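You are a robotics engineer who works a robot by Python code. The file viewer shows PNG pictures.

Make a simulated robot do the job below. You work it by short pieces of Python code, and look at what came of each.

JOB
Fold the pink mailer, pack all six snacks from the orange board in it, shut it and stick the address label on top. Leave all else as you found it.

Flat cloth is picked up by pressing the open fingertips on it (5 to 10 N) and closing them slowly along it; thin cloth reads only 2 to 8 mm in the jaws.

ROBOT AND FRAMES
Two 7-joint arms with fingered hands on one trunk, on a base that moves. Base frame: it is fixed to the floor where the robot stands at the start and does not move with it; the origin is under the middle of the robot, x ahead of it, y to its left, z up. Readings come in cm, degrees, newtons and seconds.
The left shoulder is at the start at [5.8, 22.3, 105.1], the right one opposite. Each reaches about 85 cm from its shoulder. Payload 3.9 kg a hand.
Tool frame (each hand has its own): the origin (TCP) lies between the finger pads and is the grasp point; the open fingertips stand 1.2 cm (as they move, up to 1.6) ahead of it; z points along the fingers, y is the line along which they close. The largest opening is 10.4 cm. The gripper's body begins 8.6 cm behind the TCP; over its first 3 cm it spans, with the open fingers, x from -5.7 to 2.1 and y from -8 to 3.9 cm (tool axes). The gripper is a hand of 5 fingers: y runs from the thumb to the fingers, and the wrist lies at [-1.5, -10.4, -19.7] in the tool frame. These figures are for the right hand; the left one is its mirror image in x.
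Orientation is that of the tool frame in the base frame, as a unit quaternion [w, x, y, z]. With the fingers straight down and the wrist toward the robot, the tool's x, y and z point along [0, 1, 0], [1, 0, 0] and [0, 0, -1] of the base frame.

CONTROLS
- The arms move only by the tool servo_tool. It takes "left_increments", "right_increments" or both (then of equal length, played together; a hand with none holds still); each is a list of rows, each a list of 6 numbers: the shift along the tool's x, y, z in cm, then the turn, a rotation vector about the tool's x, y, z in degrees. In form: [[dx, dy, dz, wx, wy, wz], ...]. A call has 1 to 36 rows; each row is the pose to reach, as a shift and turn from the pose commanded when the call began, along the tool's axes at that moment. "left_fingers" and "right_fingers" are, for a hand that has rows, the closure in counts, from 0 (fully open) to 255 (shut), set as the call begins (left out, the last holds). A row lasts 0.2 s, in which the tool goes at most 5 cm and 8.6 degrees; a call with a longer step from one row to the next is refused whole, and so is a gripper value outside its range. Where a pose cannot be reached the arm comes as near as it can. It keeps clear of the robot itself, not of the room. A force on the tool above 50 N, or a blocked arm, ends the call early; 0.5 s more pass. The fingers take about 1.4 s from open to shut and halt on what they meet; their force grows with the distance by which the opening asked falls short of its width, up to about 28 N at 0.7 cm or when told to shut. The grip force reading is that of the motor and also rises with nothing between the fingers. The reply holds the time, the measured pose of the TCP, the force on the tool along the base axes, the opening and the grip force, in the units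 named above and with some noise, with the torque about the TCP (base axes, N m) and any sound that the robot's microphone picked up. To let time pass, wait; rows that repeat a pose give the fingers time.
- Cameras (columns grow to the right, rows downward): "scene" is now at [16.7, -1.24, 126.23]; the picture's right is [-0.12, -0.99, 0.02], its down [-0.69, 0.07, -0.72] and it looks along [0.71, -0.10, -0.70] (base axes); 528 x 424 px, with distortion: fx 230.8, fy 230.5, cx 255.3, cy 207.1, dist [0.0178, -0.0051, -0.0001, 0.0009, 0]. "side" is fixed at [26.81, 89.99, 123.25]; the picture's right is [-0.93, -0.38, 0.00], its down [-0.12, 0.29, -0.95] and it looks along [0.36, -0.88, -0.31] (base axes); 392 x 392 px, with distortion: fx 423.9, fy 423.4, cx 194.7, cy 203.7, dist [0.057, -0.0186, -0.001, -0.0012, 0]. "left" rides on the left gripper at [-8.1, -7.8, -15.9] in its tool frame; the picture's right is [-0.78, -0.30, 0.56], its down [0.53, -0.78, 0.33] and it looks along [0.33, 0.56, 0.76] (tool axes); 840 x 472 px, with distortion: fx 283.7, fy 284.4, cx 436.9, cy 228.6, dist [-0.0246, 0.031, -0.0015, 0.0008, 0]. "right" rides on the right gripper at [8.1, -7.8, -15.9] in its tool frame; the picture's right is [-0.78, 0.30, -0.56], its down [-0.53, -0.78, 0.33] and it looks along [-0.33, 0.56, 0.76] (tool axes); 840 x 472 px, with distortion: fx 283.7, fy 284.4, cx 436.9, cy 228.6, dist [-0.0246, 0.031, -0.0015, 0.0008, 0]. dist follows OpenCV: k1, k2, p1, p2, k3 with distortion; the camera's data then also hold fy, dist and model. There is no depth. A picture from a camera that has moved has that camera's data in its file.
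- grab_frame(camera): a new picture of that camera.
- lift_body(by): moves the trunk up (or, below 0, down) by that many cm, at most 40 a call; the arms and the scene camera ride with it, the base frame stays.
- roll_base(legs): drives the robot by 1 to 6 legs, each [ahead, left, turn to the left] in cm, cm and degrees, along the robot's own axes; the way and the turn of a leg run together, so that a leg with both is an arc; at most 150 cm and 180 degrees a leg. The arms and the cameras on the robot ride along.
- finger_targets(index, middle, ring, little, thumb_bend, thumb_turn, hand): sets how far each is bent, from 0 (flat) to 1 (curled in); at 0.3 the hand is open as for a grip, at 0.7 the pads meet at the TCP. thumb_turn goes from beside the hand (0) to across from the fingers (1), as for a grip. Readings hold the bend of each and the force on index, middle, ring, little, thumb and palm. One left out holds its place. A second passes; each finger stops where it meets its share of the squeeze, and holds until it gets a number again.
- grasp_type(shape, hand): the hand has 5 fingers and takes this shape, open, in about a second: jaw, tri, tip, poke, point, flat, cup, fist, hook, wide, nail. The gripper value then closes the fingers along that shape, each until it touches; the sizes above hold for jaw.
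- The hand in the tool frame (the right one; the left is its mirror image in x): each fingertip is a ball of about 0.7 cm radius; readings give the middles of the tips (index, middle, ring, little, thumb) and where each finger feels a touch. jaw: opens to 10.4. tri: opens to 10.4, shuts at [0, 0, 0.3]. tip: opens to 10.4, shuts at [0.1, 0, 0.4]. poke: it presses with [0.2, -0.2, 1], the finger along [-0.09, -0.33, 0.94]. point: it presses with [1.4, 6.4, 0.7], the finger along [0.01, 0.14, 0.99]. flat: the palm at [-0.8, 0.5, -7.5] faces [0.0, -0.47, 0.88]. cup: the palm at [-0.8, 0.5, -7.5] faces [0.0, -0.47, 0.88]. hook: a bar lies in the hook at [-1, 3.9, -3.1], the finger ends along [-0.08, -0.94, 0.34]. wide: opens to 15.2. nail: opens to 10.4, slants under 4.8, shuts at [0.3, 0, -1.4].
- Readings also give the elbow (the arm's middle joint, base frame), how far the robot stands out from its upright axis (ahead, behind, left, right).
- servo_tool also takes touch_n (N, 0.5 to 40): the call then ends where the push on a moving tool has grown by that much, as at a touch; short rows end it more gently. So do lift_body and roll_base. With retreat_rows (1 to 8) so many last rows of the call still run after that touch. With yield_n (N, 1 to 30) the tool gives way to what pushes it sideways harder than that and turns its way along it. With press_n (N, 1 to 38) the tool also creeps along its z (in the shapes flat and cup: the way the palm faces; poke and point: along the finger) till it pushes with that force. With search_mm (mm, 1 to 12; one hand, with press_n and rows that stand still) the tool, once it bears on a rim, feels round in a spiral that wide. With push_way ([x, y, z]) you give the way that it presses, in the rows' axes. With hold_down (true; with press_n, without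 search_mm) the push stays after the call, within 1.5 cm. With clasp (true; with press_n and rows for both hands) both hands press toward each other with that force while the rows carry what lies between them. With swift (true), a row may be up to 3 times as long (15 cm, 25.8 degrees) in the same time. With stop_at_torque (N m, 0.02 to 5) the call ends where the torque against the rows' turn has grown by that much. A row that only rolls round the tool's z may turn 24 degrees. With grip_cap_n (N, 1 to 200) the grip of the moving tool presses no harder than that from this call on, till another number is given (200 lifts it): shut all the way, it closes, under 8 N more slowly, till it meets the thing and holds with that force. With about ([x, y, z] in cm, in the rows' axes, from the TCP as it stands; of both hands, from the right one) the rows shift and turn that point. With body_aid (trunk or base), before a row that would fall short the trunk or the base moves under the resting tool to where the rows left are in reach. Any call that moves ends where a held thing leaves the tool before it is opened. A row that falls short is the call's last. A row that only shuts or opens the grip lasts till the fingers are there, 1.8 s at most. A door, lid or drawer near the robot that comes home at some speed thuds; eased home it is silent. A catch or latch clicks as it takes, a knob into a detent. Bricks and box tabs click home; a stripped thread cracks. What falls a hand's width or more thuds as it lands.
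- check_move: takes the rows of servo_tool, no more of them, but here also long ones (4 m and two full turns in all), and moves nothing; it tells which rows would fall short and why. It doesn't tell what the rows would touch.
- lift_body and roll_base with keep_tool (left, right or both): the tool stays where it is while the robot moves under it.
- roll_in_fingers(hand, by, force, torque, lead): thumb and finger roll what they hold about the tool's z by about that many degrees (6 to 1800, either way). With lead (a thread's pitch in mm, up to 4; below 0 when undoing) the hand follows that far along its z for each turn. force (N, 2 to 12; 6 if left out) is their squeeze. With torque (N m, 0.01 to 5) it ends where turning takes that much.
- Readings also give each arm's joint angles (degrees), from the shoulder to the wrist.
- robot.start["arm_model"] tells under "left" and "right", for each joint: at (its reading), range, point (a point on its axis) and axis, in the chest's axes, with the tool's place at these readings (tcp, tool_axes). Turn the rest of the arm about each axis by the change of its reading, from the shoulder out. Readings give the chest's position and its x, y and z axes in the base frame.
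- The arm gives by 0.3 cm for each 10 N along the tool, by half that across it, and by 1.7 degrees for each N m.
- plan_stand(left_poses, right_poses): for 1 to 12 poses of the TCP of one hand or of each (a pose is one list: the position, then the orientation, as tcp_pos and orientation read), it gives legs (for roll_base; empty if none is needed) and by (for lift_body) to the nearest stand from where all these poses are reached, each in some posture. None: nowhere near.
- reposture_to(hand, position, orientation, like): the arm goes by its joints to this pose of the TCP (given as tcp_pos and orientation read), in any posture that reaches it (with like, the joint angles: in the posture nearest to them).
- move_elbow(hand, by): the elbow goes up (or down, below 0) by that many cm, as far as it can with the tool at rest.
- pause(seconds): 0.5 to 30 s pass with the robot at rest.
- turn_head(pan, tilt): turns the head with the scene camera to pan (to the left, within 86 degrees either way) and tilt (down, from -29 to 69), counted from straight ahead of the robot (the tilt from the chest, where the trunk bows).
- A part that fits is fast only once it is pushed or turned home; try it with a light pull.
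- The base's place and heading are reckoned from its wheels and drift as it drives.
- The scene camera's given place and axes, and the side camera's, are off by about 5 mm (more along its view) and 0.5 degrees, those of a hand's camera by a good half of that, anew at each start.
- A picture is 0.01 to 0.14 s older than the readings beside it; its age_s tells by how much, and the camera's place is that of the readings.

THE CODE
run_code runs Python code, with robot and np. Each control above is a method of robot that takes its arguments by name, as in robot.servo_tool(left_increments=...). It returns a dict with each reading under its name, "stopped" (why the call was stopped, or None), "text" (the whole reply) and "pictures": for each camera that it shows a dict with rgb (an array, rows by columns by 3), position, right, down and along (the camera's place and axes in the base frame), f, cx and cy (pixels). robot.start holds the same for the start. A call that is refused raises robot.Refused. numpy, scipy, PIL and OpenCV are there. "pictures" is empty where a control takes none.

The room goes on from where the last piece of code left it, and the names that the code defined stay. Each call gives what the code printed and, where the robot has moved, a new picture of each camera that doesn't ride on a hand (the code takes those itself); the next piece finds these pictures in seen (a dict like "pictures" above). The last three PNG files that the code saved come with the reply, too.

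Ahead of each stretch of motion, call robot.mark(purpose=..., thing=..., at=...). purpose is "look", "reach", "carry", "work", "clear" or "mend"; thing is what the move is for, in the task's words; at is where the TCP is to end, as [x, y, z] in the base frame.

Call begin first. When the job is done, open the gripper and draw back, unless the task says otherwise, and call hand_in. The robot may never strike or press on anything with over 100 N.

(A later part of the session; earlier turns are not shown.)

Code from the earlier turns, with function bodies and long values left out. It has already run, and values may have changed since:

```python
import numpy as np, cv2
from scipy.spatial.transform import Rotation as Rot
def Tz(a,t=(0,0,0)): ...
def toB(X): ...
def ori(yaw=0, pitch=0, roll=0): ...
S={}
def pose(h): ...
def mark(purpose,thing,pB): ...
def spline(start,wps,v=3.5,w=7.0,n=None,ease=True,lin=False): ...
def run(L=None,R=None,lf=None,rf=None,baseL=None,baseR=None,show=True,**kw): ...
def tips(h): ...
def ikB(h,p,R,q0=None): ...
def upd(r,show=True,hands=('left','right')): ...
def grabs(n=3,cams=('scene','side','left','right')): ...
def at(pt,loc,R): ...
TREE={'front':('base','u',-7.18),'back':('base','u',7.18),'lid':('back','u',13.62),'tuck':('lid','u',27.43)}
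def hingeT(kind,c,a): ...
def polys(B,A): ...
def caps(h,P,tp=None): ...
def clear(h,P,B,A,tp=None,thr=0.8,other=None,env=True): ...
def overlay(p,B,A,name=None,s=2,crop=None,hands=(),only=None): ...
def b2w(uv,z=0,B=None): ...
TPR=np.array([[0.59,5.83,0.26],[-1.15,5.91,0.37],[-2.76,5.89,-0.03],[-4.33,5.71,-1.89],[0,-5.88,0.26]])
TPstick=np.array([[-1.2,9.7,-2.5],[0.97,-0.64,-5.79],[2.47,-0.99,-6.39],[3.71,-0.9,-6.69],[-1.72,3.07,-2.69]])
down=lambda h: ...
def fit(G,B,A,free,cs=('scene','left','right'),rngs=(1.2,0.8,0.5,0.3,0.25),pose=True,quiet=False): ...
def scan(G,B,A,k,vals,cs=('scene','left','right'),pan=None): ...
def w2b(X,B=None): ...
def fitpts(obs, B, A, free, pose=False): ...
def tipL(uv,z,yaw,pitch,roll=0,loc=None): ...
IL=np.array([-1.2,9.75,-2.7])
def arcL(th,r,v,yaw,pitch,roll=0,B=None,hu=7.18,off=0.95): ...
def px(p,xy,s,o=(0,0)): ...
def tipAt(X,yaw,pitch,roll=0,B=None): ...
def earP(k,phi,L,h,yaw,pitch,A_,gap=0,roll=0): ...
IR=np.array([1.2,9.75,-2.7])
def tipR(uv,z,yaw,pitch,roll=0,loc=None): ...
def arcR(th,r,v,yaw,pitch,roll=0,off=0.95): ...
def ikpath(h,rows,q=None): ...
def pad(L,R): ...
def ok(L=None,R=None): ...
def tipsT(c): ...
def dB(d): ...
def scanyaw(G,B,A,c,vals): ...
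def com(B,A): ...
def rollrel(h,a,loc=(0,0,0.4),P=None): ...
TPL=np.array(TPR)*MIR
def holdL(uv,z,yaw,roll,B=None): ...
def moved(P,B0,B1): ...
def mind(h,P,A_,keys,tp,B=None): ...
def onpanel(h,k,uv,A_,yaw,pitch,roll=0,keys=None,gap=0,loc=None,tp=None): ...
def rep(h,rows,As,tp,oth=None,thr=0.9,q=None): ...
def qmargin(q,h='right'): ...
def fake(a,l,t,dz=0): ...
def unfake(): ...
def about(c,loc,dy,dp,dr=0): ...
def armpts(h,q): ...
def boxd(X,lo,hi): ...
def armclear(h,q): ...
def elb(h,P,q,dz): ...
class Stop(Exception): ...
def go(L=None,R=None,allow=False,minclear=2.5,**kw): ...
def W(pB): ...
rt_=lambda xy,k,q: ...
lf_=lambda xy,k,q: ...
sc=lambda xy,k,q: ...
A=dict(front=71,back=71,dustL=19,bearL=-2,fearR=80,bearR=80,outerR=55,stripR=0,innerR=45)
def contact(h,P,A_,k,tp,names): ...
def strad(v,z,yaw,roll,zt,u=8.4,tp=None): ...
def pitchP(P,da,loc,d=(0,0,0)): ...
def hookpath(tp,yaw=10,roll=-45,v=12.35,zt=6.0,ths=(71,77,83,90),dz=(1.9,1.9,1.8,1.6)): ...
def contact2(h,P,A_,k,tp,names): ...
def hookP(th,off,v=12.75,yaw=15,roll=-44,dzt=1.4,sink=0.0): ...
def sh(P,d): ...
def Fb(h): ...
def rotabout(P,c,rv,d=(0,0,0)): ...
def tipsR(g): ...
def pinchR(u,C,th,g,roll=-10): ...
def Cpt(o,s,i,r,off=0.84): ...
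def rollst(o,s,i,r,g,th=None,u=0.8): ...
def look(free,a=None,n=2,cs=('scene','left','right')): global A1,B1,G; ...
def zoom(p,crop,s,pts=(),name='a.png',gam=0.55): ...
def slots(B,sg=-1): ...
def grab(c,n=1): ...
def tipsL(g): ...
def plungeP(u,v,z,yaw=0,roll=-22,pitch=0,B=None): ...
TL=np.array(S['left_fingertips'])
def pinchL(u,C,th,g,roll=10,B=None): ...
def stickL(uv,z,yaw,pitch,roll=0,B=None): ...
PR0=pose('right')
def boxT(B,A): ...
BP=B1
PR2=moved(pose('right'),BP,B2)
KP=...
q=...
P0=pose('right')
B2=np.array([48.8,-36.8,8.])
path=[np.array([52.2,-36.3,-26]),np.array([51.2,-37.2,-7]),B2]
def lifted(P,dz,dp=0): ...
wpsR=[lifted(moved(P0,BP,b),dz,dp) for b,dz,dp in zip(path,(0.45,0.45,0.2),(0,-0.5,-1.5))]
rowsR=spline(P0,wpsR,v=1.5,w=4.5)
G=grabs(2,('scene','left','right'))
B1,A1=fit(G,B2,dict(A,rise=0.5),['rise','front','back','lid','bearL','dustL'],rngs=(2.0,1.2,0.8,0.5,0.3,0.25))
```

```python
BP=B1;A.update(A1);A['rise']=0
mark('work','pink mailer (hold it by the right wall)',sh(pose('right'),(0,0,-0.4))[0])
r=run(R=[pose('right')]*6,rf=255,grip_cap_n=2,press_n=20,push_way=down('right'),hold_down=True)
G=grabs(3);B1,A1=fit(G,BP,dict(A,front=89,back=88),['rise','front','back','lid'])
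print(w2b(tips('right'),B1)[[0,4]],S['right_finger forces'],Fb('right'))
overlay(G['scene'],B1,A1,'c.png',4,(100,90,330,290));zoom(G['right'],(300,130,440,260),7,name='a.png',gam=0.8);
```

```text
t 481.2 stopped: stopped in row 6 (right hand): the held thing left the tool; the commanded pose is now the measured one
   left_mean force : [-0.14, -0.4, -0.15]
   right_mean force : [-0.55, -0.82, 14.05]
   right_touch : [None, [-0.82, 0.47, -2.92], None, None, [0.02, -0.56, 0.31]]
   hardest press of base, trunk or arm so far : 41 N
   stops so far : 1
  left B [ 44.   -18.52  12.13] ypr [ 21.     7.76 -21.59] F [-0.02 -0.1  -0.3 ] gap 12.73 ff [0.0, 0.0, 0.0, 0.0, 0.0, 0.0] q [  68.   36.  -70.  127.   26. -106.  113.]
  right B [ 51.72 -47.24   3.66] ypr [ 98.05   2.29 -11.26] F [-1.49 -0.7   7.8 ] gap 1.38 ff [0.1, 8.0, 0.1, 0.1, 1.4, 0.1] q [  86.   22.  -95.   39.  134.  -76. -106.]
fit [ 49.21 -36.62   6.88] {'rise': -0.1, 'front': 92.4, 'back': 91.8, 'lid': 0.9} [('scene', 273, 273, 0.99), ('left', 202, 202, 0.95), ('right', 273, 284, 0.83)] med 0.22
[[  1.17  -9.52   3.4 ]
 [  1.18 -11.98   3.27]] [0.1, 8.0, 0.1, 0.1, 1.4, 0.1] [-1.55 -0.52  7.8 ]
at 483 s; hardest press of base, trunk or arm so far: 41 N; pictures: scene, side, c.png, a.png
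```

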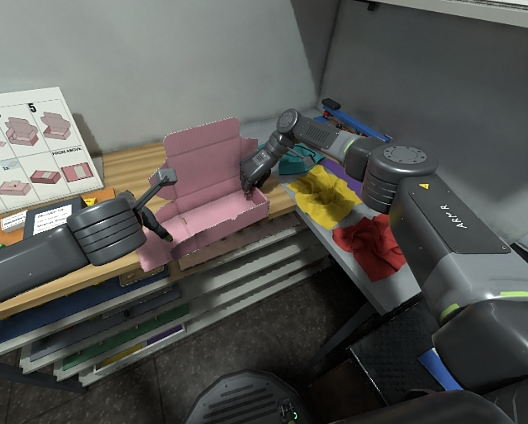

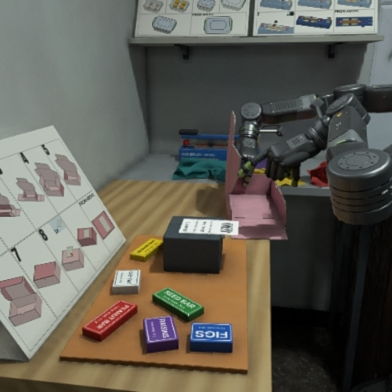

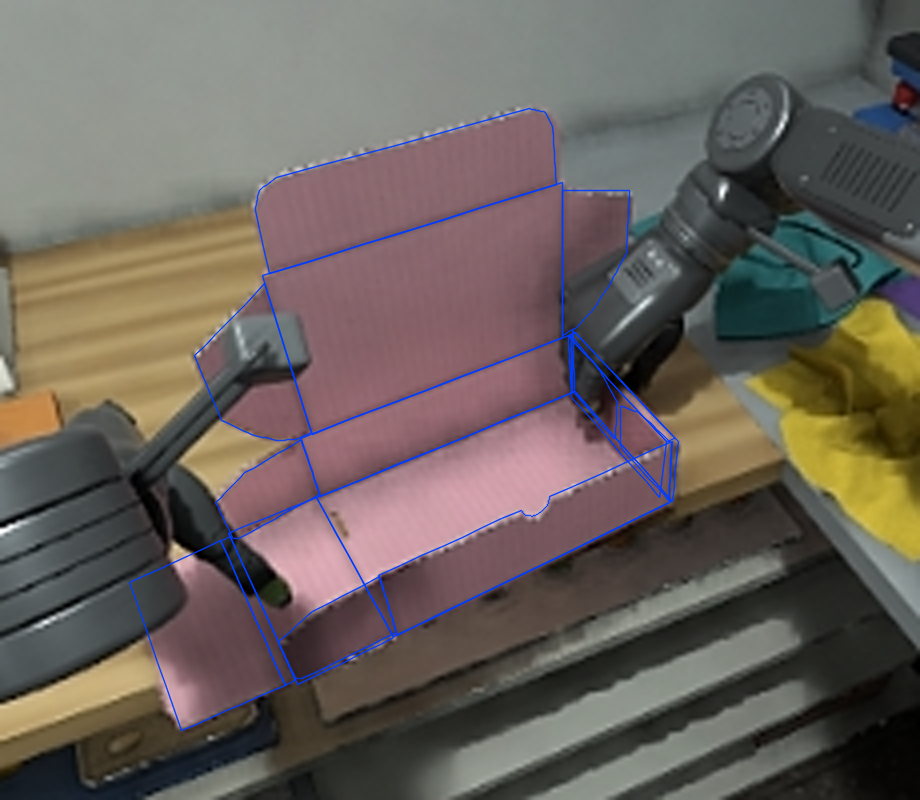

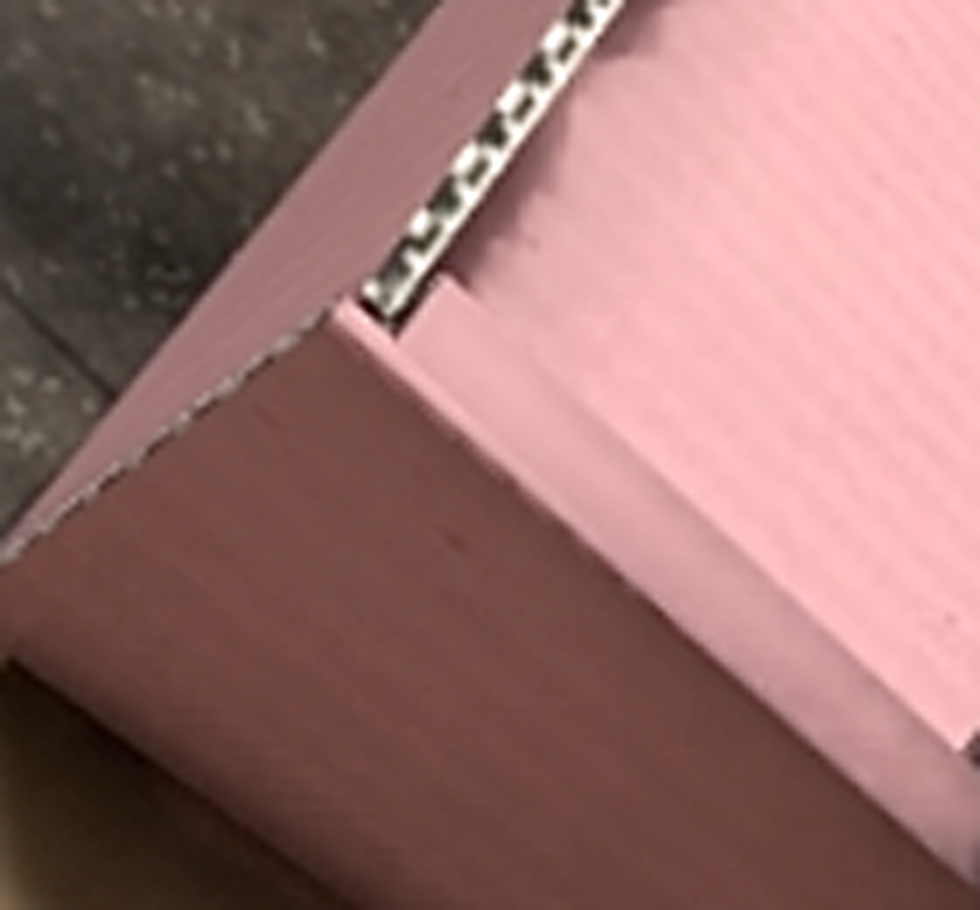

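```python
BP=B1;A.update(A1);A['rise']=0
r=run(R=[pose('right')]*6,rf=255,grip_cap_n=15,press_n=26,push_way=down('right'),hold_down=True)
mark('reach','pink mailer (left ears)',pose('left')[0])
upd(robot.grasp_type(shape='tip',hand='left'))
G=grabs(3);B1,A1=fit(G,BP,A,['rise','front','back','lid','bearL','dustL','fearL']);BP=B1;A.update(A1);print(A)
print(S['left_fingertips'],Fb('right'))
def twoP(T,yaw,g,pitch=0,roll=-20):  # by the thumb tip
    return at(b2w(T[:2],T[2]),tipsL(g)[4],ori(yaw+BP[2],pitch,roll))
def idxP(X,yaw,g,pitch=0,roll=-20): return at(b2w(X[:2],X[2]),tipsL(g)[0],ori(yaw+BP[2],pitch,roll))
CR=caps('right',pose('right'))
W1=[idxP((3.0,15.5,13.3),0,11.7,12),idxP((4.3,14.4,13.3),-2,11.7,12),idxP((6.9,14.4,13.3),-2,11.7,12)]
W2=[idxP((4.8,16.0,13.0),3,11.7,11),twoP((-8.9,16.3,8.0),13,11.7,4),twoP((-8.8,16.2,4.2),14,11.7,1),twoP((-6.5,16.2,4.2),14,11.7),twoP((-4.2,16.0,4.2),13,11.7),twoP((-4.1,15.6,4.2),1,11.7)]
rows1=spline(pose('left'),W1,v=1.5,w=6);rows2=spline(W1[-1],W2,v=2.0,w=5.5)
tp=tipsL(11.7)
rep('left',rows1,[A]*99,tp,CR);print()
rep('left',rows2,[dict(A,dustL=0)]*99,tp,CR,q=ikpath('left',rows1)[-1][0])
```

```text
t 484.1 stopped: None
   left_mean force : [0.02, 0.11, -0.12]
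   right_mean force : [0.43, -2.14, 20.59]
   right_still pressing with : 26
   right_touch : [[0.17, 0.29, 0.23], [-0.74, 0.23, -3.17], None, None, [0.13, -0.63, 0.2]]
   hardest press of base, trunk or arm so far : 41 N
   stops so far : 1
  left B [ 43.82 -18.39  12.11] ypr [ 20.97   7.92 -21.63] F [-0.13 -0.59  0.3 ] gap 12.73 ff [0.0, 0.1, 0.0, 0.0, 0.0, 0.0] q [  68.   36.  -70.  127.   26. -106.  113.]
  right B [ 51.9  -47.14   3.48] ypr [ 97.96   2.01 -11.56] F [-0.01 -1.43 25.6 ] gap 1.21 ff [11.2, 11.3, 0.0, 0.1, 18.7, 0.1] q [  86.   22.  -95.   38.  133.  -76. -107.]
t 484.9 stopped: None
   right_still pressing with : 26
   right_touch : [[0.19, 0.28, 0.19], [-0.86, 0.36, -3.24], None, None, [0.1, -0.59, 0.19]]
   hardest press of base, trunk or arm so far : 41 N
   stops so far : 1
  left B [ 43.83 -18.39  12.13] ypr [ 20.97   7.92 -21.63] F [ 0.11 -0.43  0.  ] gap 9.82 ff [0.1, 0.0, 0.0, 0.1, 0.0, 0.0] q [  68.   36.  -70.  127.   26. -106.  113.]
  right B [ 51.9  -47.14   3.48] ypr [ 97.96   2.01 -11.56] F [ 1.17 -1.18 24.4 ] gap 1.21 ff [11.4, 11.1, 0.0, 0.1, 18.5, 0.0] q [  86.   22.  -95.   38.  133.  -76. -107.]
fit [ 49.25 -36.47   6.81] {'rise': 0.0, 'front': 93.2, 'back': 92.0, 'lid': 1.9, 'bearL': 8.8, 'dustL': 20.1, 'fearL': -1.6} [('scene', 271, 272, 0.99), ('left', 196, 196, 0.95), ('right', 261, 273, 0.87)] med 0.22
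{'front': 93.2, 'back': 92.0, 'dustL': 20.1, 'bearL': 8.8, 'fearR': 90.0, 'bearR': 90.0, 'outerR': 90.0, 'stripR': 90.0, 'innerR': 90.0, 'lid': 1.9, 'rise': 0.0, 'fearL': -1.6}
[[-0.15, 5.82, 0.14], [0.92, -0.41, -4.64], [2.49, -0.89, -5.7], [3.56, -0.92, -6.34], [-0.05, -5.96, 0.26]] [ 1.02 -1.31 24.4 ]
[ 2.34 19.39 12.81] [  69.   36.  -71.  127.   26. -105.  112.] 0.0 {}
[ 2.49 17.64 13.04] [  70.   35.  -73.  126.   25. -101.  109.] 0.0 {}
[ 2.86 15.94 13.25] [ 71.  36. -74. 125.  25. -97. 106.] 0.0 {}
[ 3.66 14.74 13.3 ] [ 72.  35. -74. 123.  25. -93. 103.] 0.0 {'dustL:index2': 0.35}
[ 4.93 14.33 13.3 ] [ 72.  36. -74. 120.  26. -90. 101.] 0.0 {'dustL:index2': -0.68, 'dustL:index1': 0.19}
[ 6.25 14.31 13.3 ] [ 73.  36. -74. 118.  27. -88. 100.] 0.0 {'dustL:index1': -0.82, 'dustL:index2': -0.72, 'dustL:middle1': 0.12, 'dustL:middle2': 0.27}
[ 6.9 14.4 13.3] [ 73.  36. -74. 117.  27. -87. 100.] 0.0 {'dustL:index1': -0.9, 'dustL:index2': -0.2, 'dustL:middle1': -0.19, 'dustL:middle2': -0.04}

[ 6.05 14.98 13.23] [ 73.  36. -74. 119.  27. -90. 102.] 0.0 {'dustL:index2': -0.24}
[ 4.47 16.34 12.81] [ 72.  36. -74. 122.  27. -95. 106.] 0.0 {}
[ 3.37 17.7  11.52] [ 71.  36. -74. 123.  28. -98. 109.] 0.0 {}
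[ 2.6  18.82  9.8 ] [ 69.  37. -75. 124.  28. -99. 112.] 0.0 {}
[ 2.42 19.17  7.76] [ 68.  37. -76. 123.  28. -98. 114.] 0.0 {}
[ 2.45 19.13  5.78] [ 66.  37. -77. 122.  27. -96. 115.] 0.0 {'fearL:thumb2': 0.76}
[ 3.09 19.08  4.25] [ 65.  38. -77. 119.  27. -93. 114.] 0.0 {'fearL:thumb2': 0.07}
[ 4.97 19.    4.15] [ 66.  38. -76. 116.  29. -89. 112.] 0.0 {'fearL:thumb2': -0.15, 'bearL:index2': 0.84}
[ 6.86 18.69  4.15] [ 67.  38. -76. 112.  30. -86. 109.] 0.0 {'bearL:index2': 0.34}
[ 7.51 17.91  4.15] [ 67.  39. -76. 111.  31. -82. 104.] 0.0 {'bearL:index2': 0.39}
[ 7.63 16.58  4.15] [ 68.  39. -76. 110.  33. -77. 100.] 0.0 {'bearL:index2': 0.23}
[ 7.6  15.79  4.15] [ 68.  39. -76. 109.  34. -75.  97.] 0.0 {'bearL:index2': 0.04}
at 491 s; hardest press of base, trunk or arm so far: 41 N; pictures: scene, side
```

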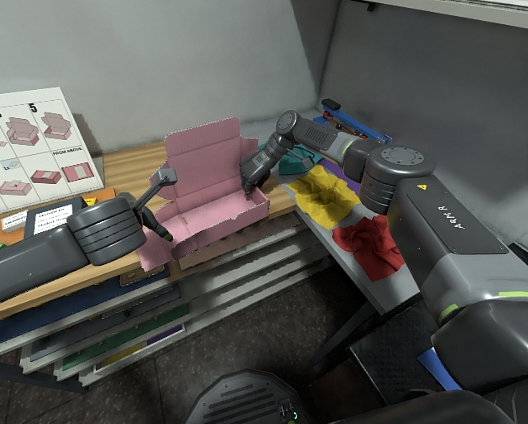

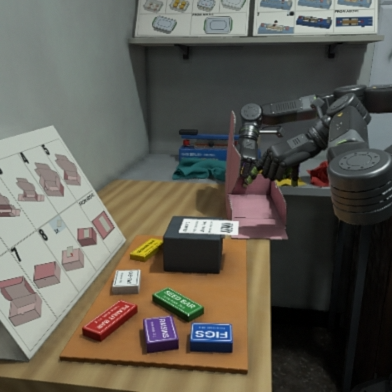

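```python
W1=[idxP((3.0,15.5,13.3),0,11.7,12),idxP((4.3,14.3,13.3),-2,11.7,12),idxP((7.3,14.2,13.3),-2,11.7,12)]
rows=spline(pose('left'),W1,v=1.5,w=6)+spline(W1[-1],[idxP((5.3,15.2,13.2),0,11.7,12),idxP((3.4,17.7,11.5),6,11.7,9)],v=1.5,w=5)
mark('work','pink mailer (left dust flap back)',W1[-1][0])
go(L=rows,show=False);print(S['stopped'],Fb('right'))
G=grabs(2);B1,A1=fit(G,BP,dict(A,dustL=scan(G,BP,A,'dustL',np.arange(-25,25,2.))),['rise','front','back','lid','bearL','dustL','fearL'])
overlay(G['left'],B1,A1,'b.png',1.5)
```

```text
elbow left [30.59 14.22 20.71] (15.9, 'disp')
None [-0.08 -1.14 24.8 ]
scan dustL -7.0 0.67
fit [ 49.23 -36.54   6.5 ] {'rise': 0.7, 'front': 93.7, 'back': 86.4, 'lid': 0.9, 'bearL': 9.6, 'dustL': 14.0, 'fearL': -1.8} [('scene', 276, 278, 0.99), ('left', 195, 199, 0.89), ('right', 262, 271, 0.87)] med 0.23
at 496 s; hardest press of base, trunk or arm so far: 41 N; pictures: scene, side, b.png
```

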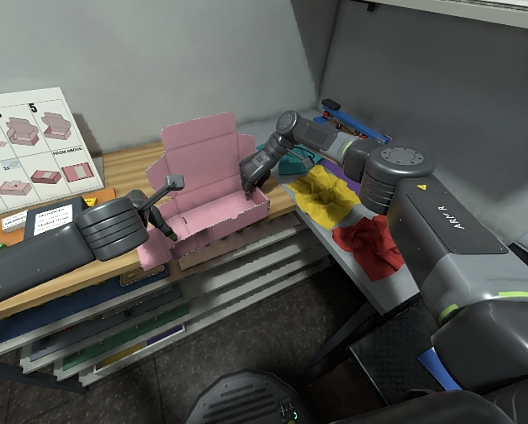

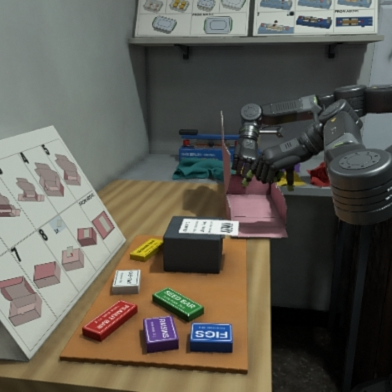

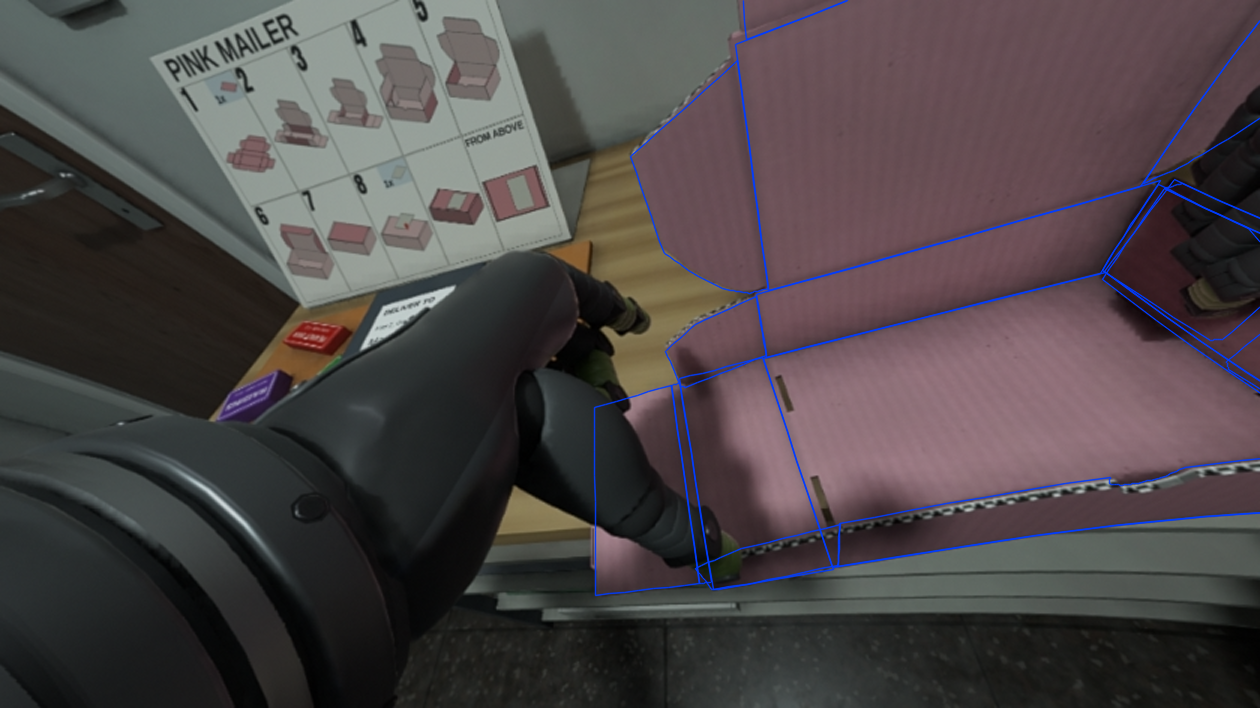

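```python
BP=B1;A.update(A1);A['rise']=0
W2=[twoP((-8.9,16.3,7.5),13,11.7,4),twoP((-8.8,16.2,4.2),14,11.7,1),twoP((-6.5,16.2,4.2),14,11.7),twoP((-3.9,16.0,4.2),13,11.7),twoP((-3.8,15.5,4.2),1,11.7)]
rows2=spline(pose('left'),W2,v=1.7,w=5)
rep('left',rows2[-6:],[A]*99,tp,CR)
mark('work','pink mailer (fold the left ears in)',plungeP(0,8.2,4.2)[0])
go(L=rows2,show=False);print(S['stopped'],Fb('right'),Fb('left'),S['left_finger forces'],w2b(tips('left'))[[0,4]])
G=grabs(2);a=dict(A,fearL=scan(G,BP,A,'fearL',np.arange(20,70,2.)));B1,A1=fit(G,BP,a,['rise','front','back','bearL','dustL','fearL'])
overlay(G['left'],B1,A1,'b.png',1.5);overlay(G['right'],B1,A1,'a.png',3,(380,0,600,220))
```

```text
[ 4.45 19.05  4.17] [ 62.  37. -72. 117.  27. -91. 109.] 0.0 {'fearL:thumb2': -0.69}
[ 6.03 18.84  4.15] [ 63.  37. -72. 114.  28. -89. 107.] 0.0 {'bearL:index2': 0.32, 'fearL:thumb2': 0.86}
[ 7.54 18.58  4.15] [ 64.  37. -72. 111.  29. -86. 105.] 0.0 {'bearL:index2': 0.44}
[ 7.84 17.72  4.15] [ 64.  38. -72. 110.  31. -82. 101.] 0.0 {'bearL:index2': 0.31}
[ 7.93 16.43  4.15] [ 65.  38. -72. 109.  32. -78.  96.] 0.0 {'bearL:index2': 0.05}
[ 7.9  15.69  4.15] [ 65.  38. -72. 108.  33. -76.  94.] 0.0 {'bearL:index2': -0.16}
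  elbow left [29.67 14.93 19.35] (14.3, 'disp')
None [ 0.23 -2.72 24.  ] [-0.18  1.01  0.2 ] [0.3, 0.1, 0.0, 0.0, 1.0, 0.0] [[ 7.71 15.68  4.28]
 [-4.12 15.56  4.27]]
scan fearL 44.0 0.79
fit [ 49.21 -36.51   6.73] {'rise': 1.0, 'front': 94.1, 'back': 85.7, 'bearL': 17.8, 'dustL': 14.8, 'fearL': 45.9} [('scene', 284, 285, 0.98), ('left', 208, 209, 0.95), ('right', 269, 278, 0.87)] med 0.24
at 498 s; hardest press of base, trunk or arm so far: 41 N; pictures: scene, side, b.png, a.png
```

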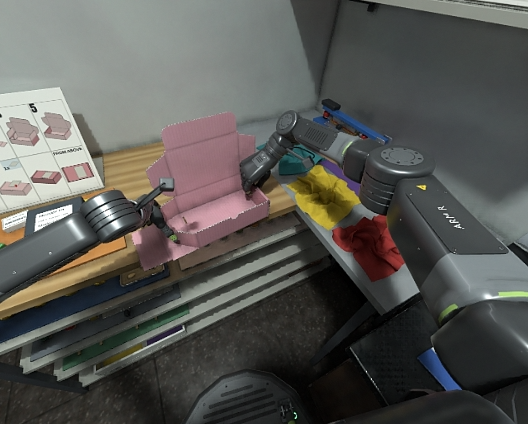

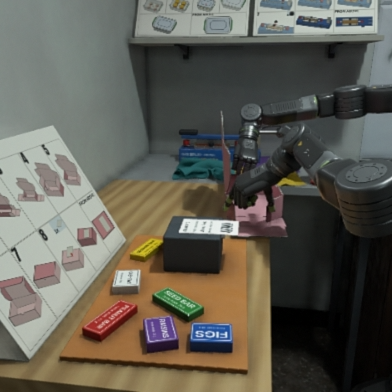

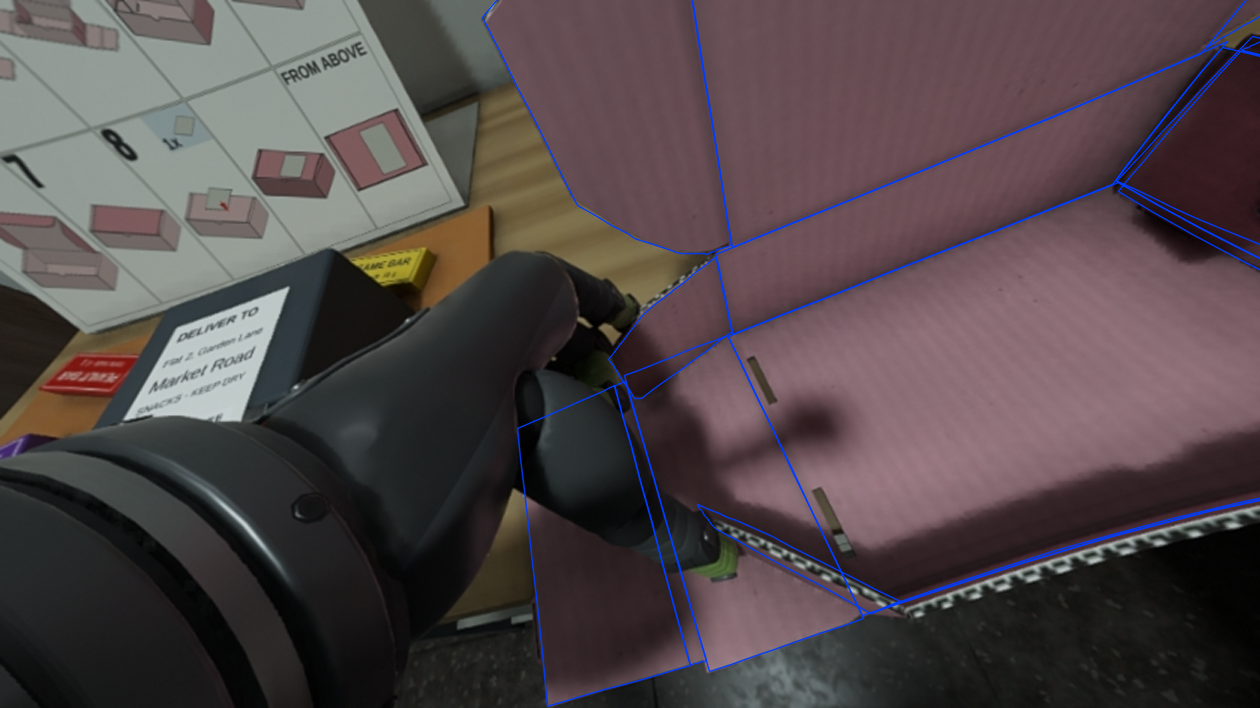

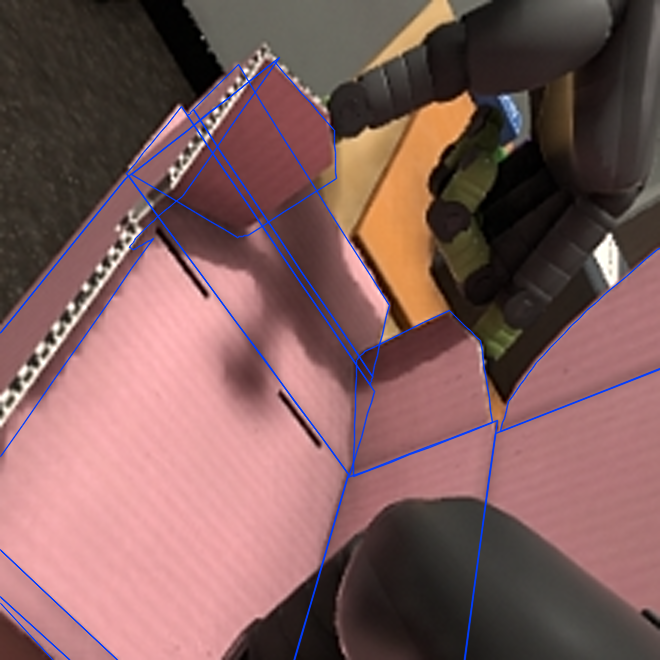

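```python
A.update(front=91.5,back=85.7,dustL=14.5,rise=0.5)
P0=pose('left')
rows=[plungeP(u,v,4.25,0,-20) for u,v in((1.5,15.4),(1.0,15.1),(0.5,14.6),(0.2,13.9),(0.2,13.0),(0.2,12.0),(0.2,11.0),(0.2,10.1),(0.2,9.3),(0.2,8.7),(0.2,8.4))]
for P in rows[3::3]: print(clear('left',P,BP,dict(A,fearL=135,bearL=135),tp=tipsL(6.2),other=CR,thr=1.0))
go(L=rows,lf=138,allow=True,show=False);print(S['stopped'],Fb('right'),Fb('left'),S['left_finger forces'],w2b(tips('left'))[[0,4]])
G=grabs(2);a=dict(A,fearL=scan(G,BP,A,'fearL',np.arange(100,150,2.)),bearL=scan(G,BP,A,'bearL',np.arange(100,150,2.)));B1,A1=fit(G,BP,a,['rise','front','back','bearL','dustL','fearL'])
overlay(G['left'],B1,A1,'b.png',1.5);overlay(G['right'],B1,A1,'a.png',3,(380,0,600,220))
```

```text
{}
{}
{'bearL:index2': 0.22, 'fearL:thumb2': 0.25, 'bearL:index1': 0.68, 'fearL:thumb1': 0.96}
  elbow left [31.78  8.45 18.75] (13.6, 'disp')
None [ 0.42 -2.79 25.1 ] [-0.59  1.05 -0.1 ] [1.0, 0.0, 0.0, 0.1, 1.0, 0.0] [[ 3.15  8.46  4.05]
 [-2.8   8.63  4.23]]
scan fearL 132.0 0.84
scan bearL 136.0 0.79
fit [ 49.2  -36.54   6.69] {'rise': 1.9, 'front': 92.5, 'back': 86.1, 'bearL': 135.1, 'dustL': 15.5, 'fearL': 130.7} [('scene', 253, 253, 0.99), ('left', 194, 195, 0.85), ('right', 265, 270, 0.86)] med 0.25
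at 501 s; hardest press of base, trunk or arm so far: 41 N; pictures: scene, side, b.png, a.png
```

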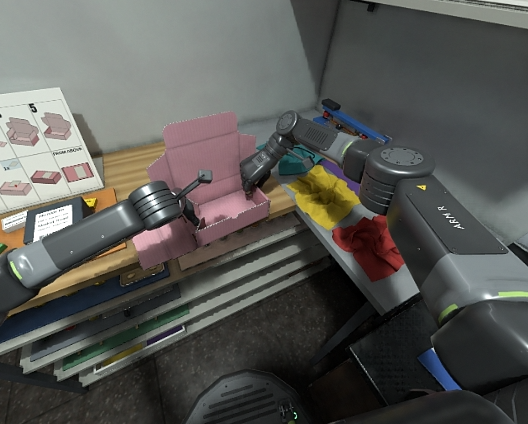

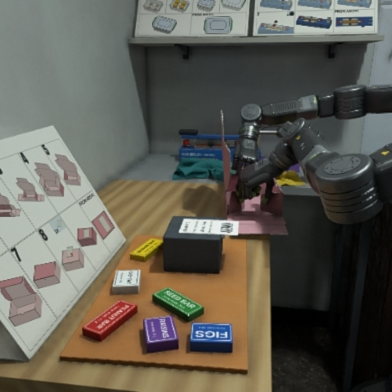

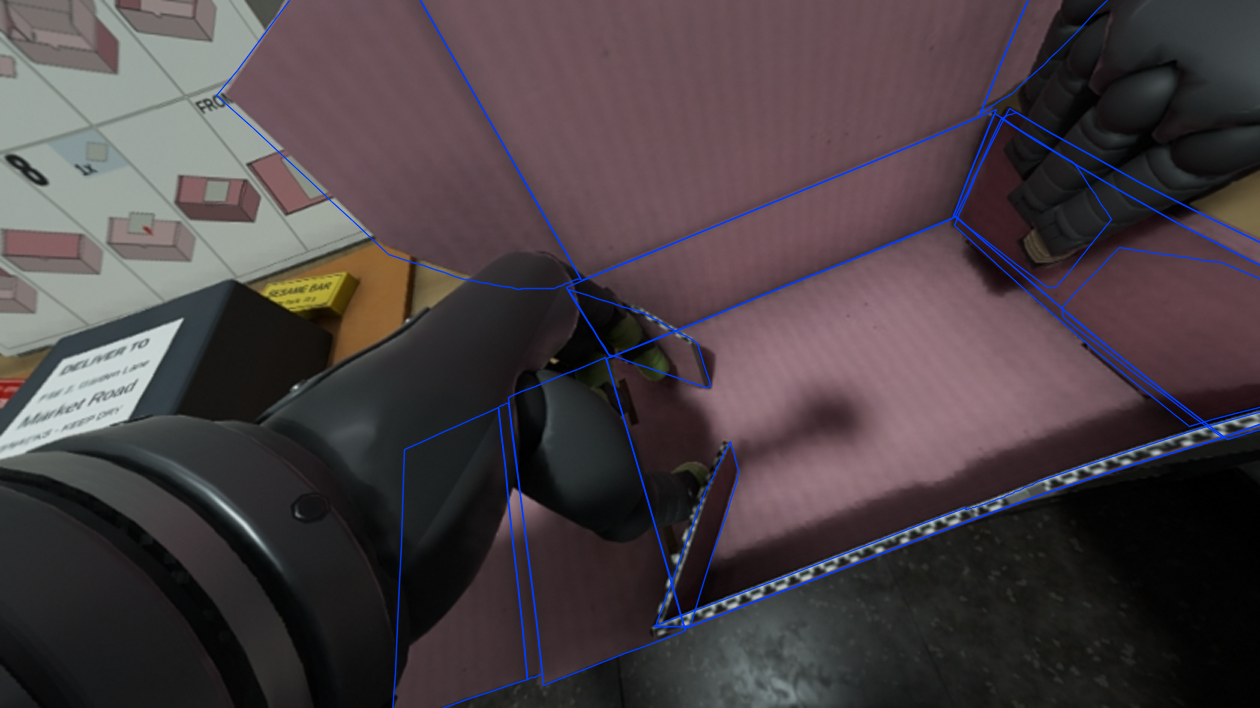

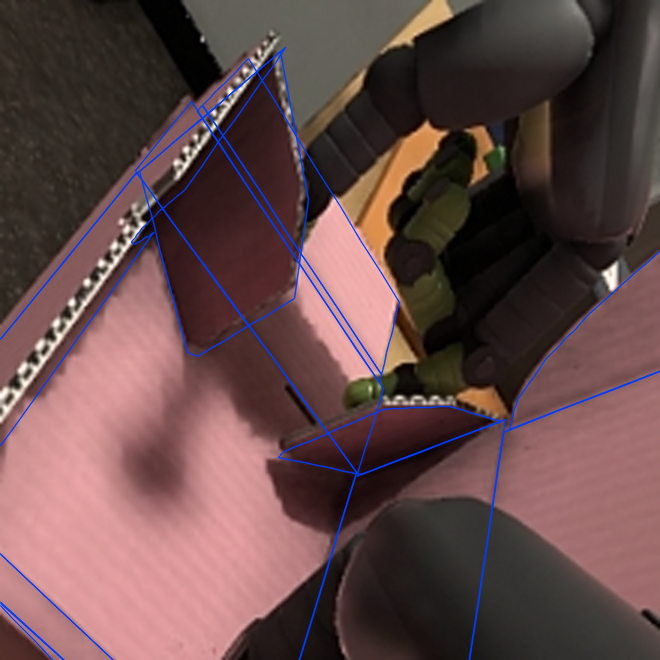

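```python
P0=pose('left')
rows=[sh(P0,d) for d in((-0.08,-0.45,0.05),(-0.15,-0.9,0.1),(-0.15,-1.0,0.1),(-0.1,-0.5,0.1),(0,0.4,0.1),(0,1.4,0.1),(0,2.3,0.1),(0,3.1,0.1),(0,3.8,0.1),(0,4.4,0.1),(0,5.0,0.3),(0,5.8,0.9))]
mark('work','pink mailer (fold the left ears in)',rows[-1][0])
go(L=rows,allow=True,show=False);print(S['stopped'],Fb('right'),Fb('left'),S['left_finger forces'],w2b(tips('left'))[[0,4]])
G=grabs(2);a=dict(A,rise=1.3);a=dict(a,fearL=scan(G,BP,a,'fearL',np.arange(60,120,2.)),bearL=scan(G,BP,a,'bearL',np.arange(60,120,2.)));B1,A1=fit(G,BP,a,['rise','front','back','bearL','dustL','fearL'])
overlay(G['left'],B1,A1,'b.png',1.5);overlay(G['right'],B1,A1,'a.png',3,(380,0,600,220))
```

```text
elbow left [30.68 13.22 19.28] (15.1, 'disp')
stopped in row 12 (left hand): the held thing left the tool; the commanded pose is now the measured one [ 0.43 -0.89 24.5 ] [0.19 0.25 0.3 ] [0.0, 0.0, 0.0, 0.1, 0.1, 0.0] [[ 3.18 13.47  4.45]
 [-3.02 13.6   4.66]]
scan fearL 70.0 0.88
scan bearL 72.0 0.89
fit [ 49.18 -36.54   6.9 ] {'rise': 1.3, 'front': 92.7, 'back': 86.0, 'bearL': 72.0, 'dustL': 15.2, 'fearL': 71.1} [('scene', 294, 295, 0.98), ('left', 240, 240, 0.95), ('right', 269, 273, 0.85)] med 0.21
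at 504 s; hardest press of base, trunk or arm so far: 41 N; pictures: scene, side, b.png, a.png
```

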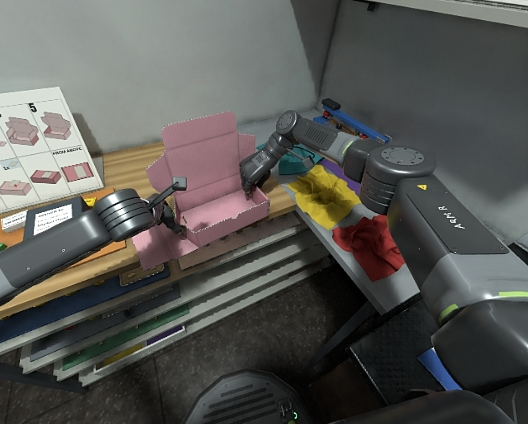

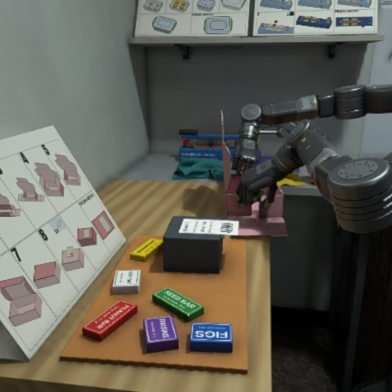

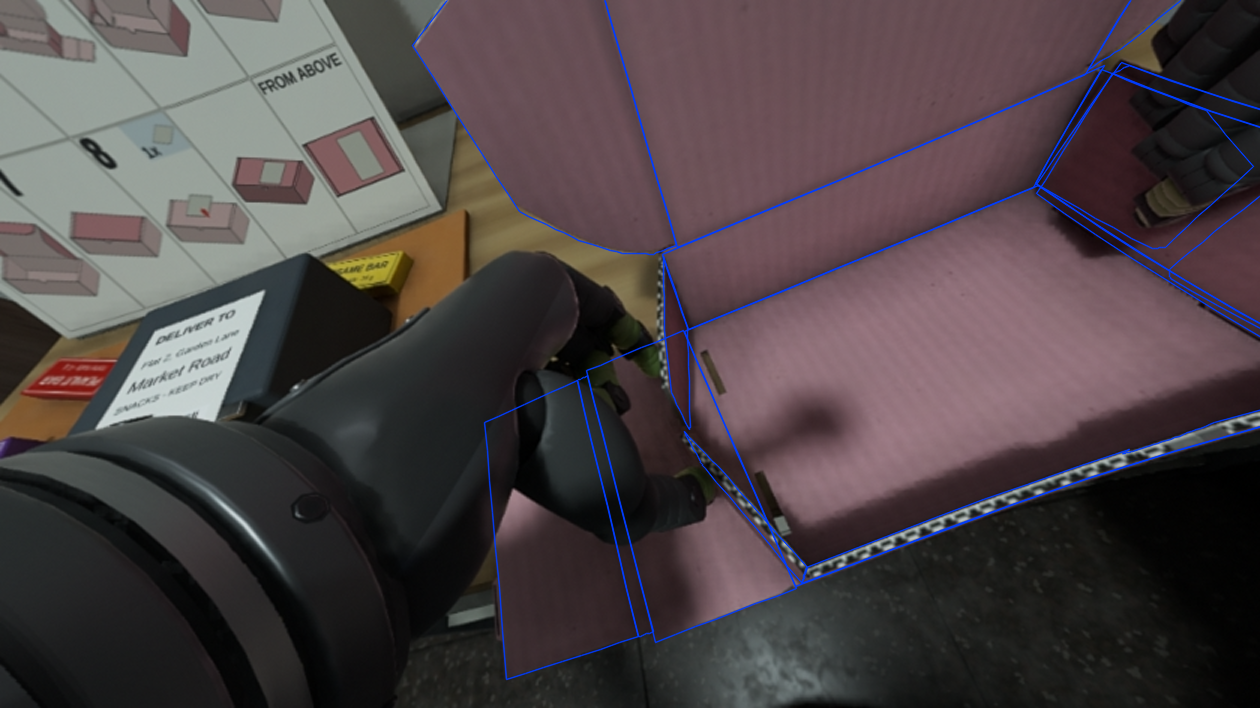

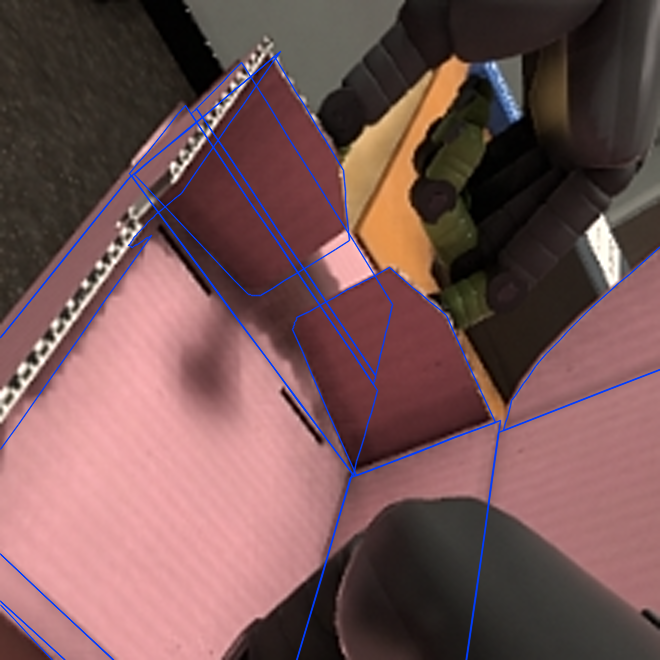

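```python
BP=B1;A.update(A1);A['front']=91.5
def flapL(o,i,r,u,yaw,th,g=11.7,roll=0,s=0):
    C=Cpt(o,s,i,r,0.86);return at(b2w((u,-C[0]),C[1]),tipsL(g)[0],ori(yaw+BP[2],th,roll)),dict(A,outerL=o,innerL=i,stripL=s,fearL=100,bearL=100,rise=0)
F0=flapL(0,0,5.1,-4.6,-60,60)[0]
DW=[idxP((3.6,14.6,8.5),0,11.7,8,-22),idxP((5.0,14.8,12.4),0,11.7,15,-25),idxP((8.2,14.8,12.7),0,11.7,15,-25)]
OUT=[idxP((5.0,17.5,12.7),-5,11.7,18,-22),idxP((-2,25,8),-35,11.7,38,-10),idxP((-6.3,27.5,2),-55,11.7,55,-2),sh(F0,(-1.2,2.6,-0.6))]
rows=spline(pose('left'),DW,v=1.8,w=6);r2=spline(DW[-1],OUT,v=3,w=7.5);print(len(rows),len(r2))
rep('left',rows,[A]*99,tipsL(11.7),CR);print()
q=ikpath('left',rows)[-1][0];rep('left',r2,[dict(A,dustL=-5)]*99,tipsL(11.7),CR,q=q);q=ikpath('left',r2,q)[-1][0]
print()
FL=[flapL(*x) for x in((0,0,5.1,-4.6,-60,60),(15,0,5.0,-4.4,-63,54),(30,0,4.9,-4,-69,47),(45,0,4.8,-3,-77,40),(62,0,4.7,-2,-85,33))]
for P,a in FL:
    q,ep,er,pts=ikB('left',*P,q0=q);print(np.round(q),round(ep,1),pts[[3,5]].round(0).tolist(),armclear('left',q),clear('left',P,BP,a,tp=tipsL(11.7),thr=1.5))
```

```text
8 12
[ 5.54 13.71  5.16] [ 65.  35. -72. 112.  31. -81.  97.] 0.0 {}
[ 4.35 14.17  6.44] [ 65.  36. -73. 116.  27. -84. 100.] 0.0 {}
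[ 3.62 14.56  8.17] [ 65.  36. -73. 120.  23. -87. 103.] 0.0 {}
[ 3.82 14.7  10.03] [ 66.  36. -73. 122.  21. -89. 105.] 0.0 {}
[ 4.46 14.76 11.72] [ 66.  36. -73. 122.  19. -90. 106.] 0.0 {}
[ 5.8  14.78 12.56] [ 67.  36. -73. 121.  18. -89. 106.] 0.0 {'dustL:index2': 0.03}
[ 7.4  14.79 12.69] [ 68.  36. -72. 118.  19. -86. 104.] 0.0 {'dustL:index2': -0.77, 'dustL:index1': 0.31}
[ 8.2 14.8 12.7] [ 68.  37. -72. 117.  19. -85. 104.] 0.0 {'dustL:index2': -0.58, 'dustL:index1': -0.34}

[ 7.09 15.66 12.76] [ 67.  39. -73. 120.  18. -85. 103.] 0.0 {'dustL:index2': 0.62}
[ 5.  17.5 12.7] [ 66.  43. -74. 126.  17. -85. 102.] 0.0 {}
[ 3.28 19.26 12.46] [ 63.  50. -76. 132.  10. -79. 101.] 0.0 {}
[ 1.74 21.1  11.61] [ 59.  57. -79. 136.   1. -71. 100.] 0.0 {}
[ 0.3  22.85 10.39] [ 55.  64. -82. 138. -10. -62. 102.] 0.0 {}
[-1.14 24.36  8.91] [ 49.  70. -83. 137. -24. -52. 106.] 0.0 {}
[-2.52 25.37  7.49] [ 43.  74. -84. 134. -42. -44. 114.] 0.0 {}
[-3.93 26.36  5.98] [ 36.  75. -84. 128. -65. -40. 130.] 0.0 {}
[-5.24 27.15  4.23] [ 32.  75. -84. 121. -88. -42. 146.] 0.0 {}
[-6.22 27.5   2.25] [  31.   72.  -87.  112. -105.  -46.  159.] 0.0 {}
[-6.12 26.83 -0.21] [  32.   66.  -89.  102. -116.  -52.  167.] 0.0 {}
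[-5.8  26.22 -1.36] [  34.   63.  -91.   96. -119.  -54.  170.] 0.0 {}

[  36.   60.  -91.   97. -116.  -51.  168.] 0.0 [[18.0, 26.0, 17.0], [28.0, 8.0, -5.0]] (10.7, 'bench') {'innerL:index2': -0.61, 'innerL:index1': 0.89, 'table:index2': 1.42, 'table:little1': 1.44}
[  43.   67.  -92.  106. -115.  -40.  170.] 0.0 [[17.0, 28.0, 20.0], [29.0, 8.0, 1.0]] (9.5, 'bench') {'innerL:index2': -0.43, 'innerL:index1': 0.98}
[  90.   65. -138.  111. -104.  -40.  172.] 0.0 [[23.0, 27.0, 29.0], [32.0, 8.0, 7.0]] (8.6, 'bench') {'innerL:index2': -0.23, 'innerL:index1': 1.23}
[ 106.   61. -147.  115.  -99.  -30.  172.] 0.8 [[24.0, 26.0, 34.0], [34.0, 6.0, 13.0]] (10.7, 'bench') {'innerL:index2': -0.09}
[ 115.   56. -147.  116.  -93.  -19.  172.] 1.5 [[26.0, 24.0, 37.0], [36.0, 3.0, 18.0]] (11.0, 'disp') {'innerL:index2': -0.1}
at 504 s; hardest press of base, trunk or arm so far: 41 N; pictures: none, as the robot has not moved
```

```python
import inspect
print(IL, IR, TPL, TPR, TPstick)
G=grabs(2)
from PIL import Image
for c in ['scene','left','right']:
    Image.fromarray(np.clip(G[c]['rgb'],0,255).astype(np.uint8)).resize((G[c]['rgb'].shape[1]*3//2 if c!='scene' else 1056,G[c]['rgb'].shape[0]*3//2 if c!='scene' else 848)).save(f'{c}.png')
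```

```text
[-1.2   9.75 -2.7 ] [ 1.2   9.75 -2.7 ] [[-0.59  5.83  0.26]
 [ 1.15  5.91  0.37]
 [ 2.76  5.89 -0.03]
 [ 4.33  5.71 -1.89]
 [-0.   -5.88  0.26]] [[ 0.59  5.83  0.26]
 [-1.15  5.91  0.37]
 [-2.76  5.89 -0.03]
 [-4.33  5.71 -1.89]
 [ 0.   -5.88  0.26]] [[-1.2   9.75 -2.7 ]
 [ 0.97 -0.64 -5.79]
 [ 2.47 -0.99 -6.39]
 [ 3.71 -0.9  -6.69]
 [-1.72  3.07 -2.69]]
at 504 s; hardest press of base, trunk or arm so far: 41 N; pictures: scene.png, left.png, right.png
```

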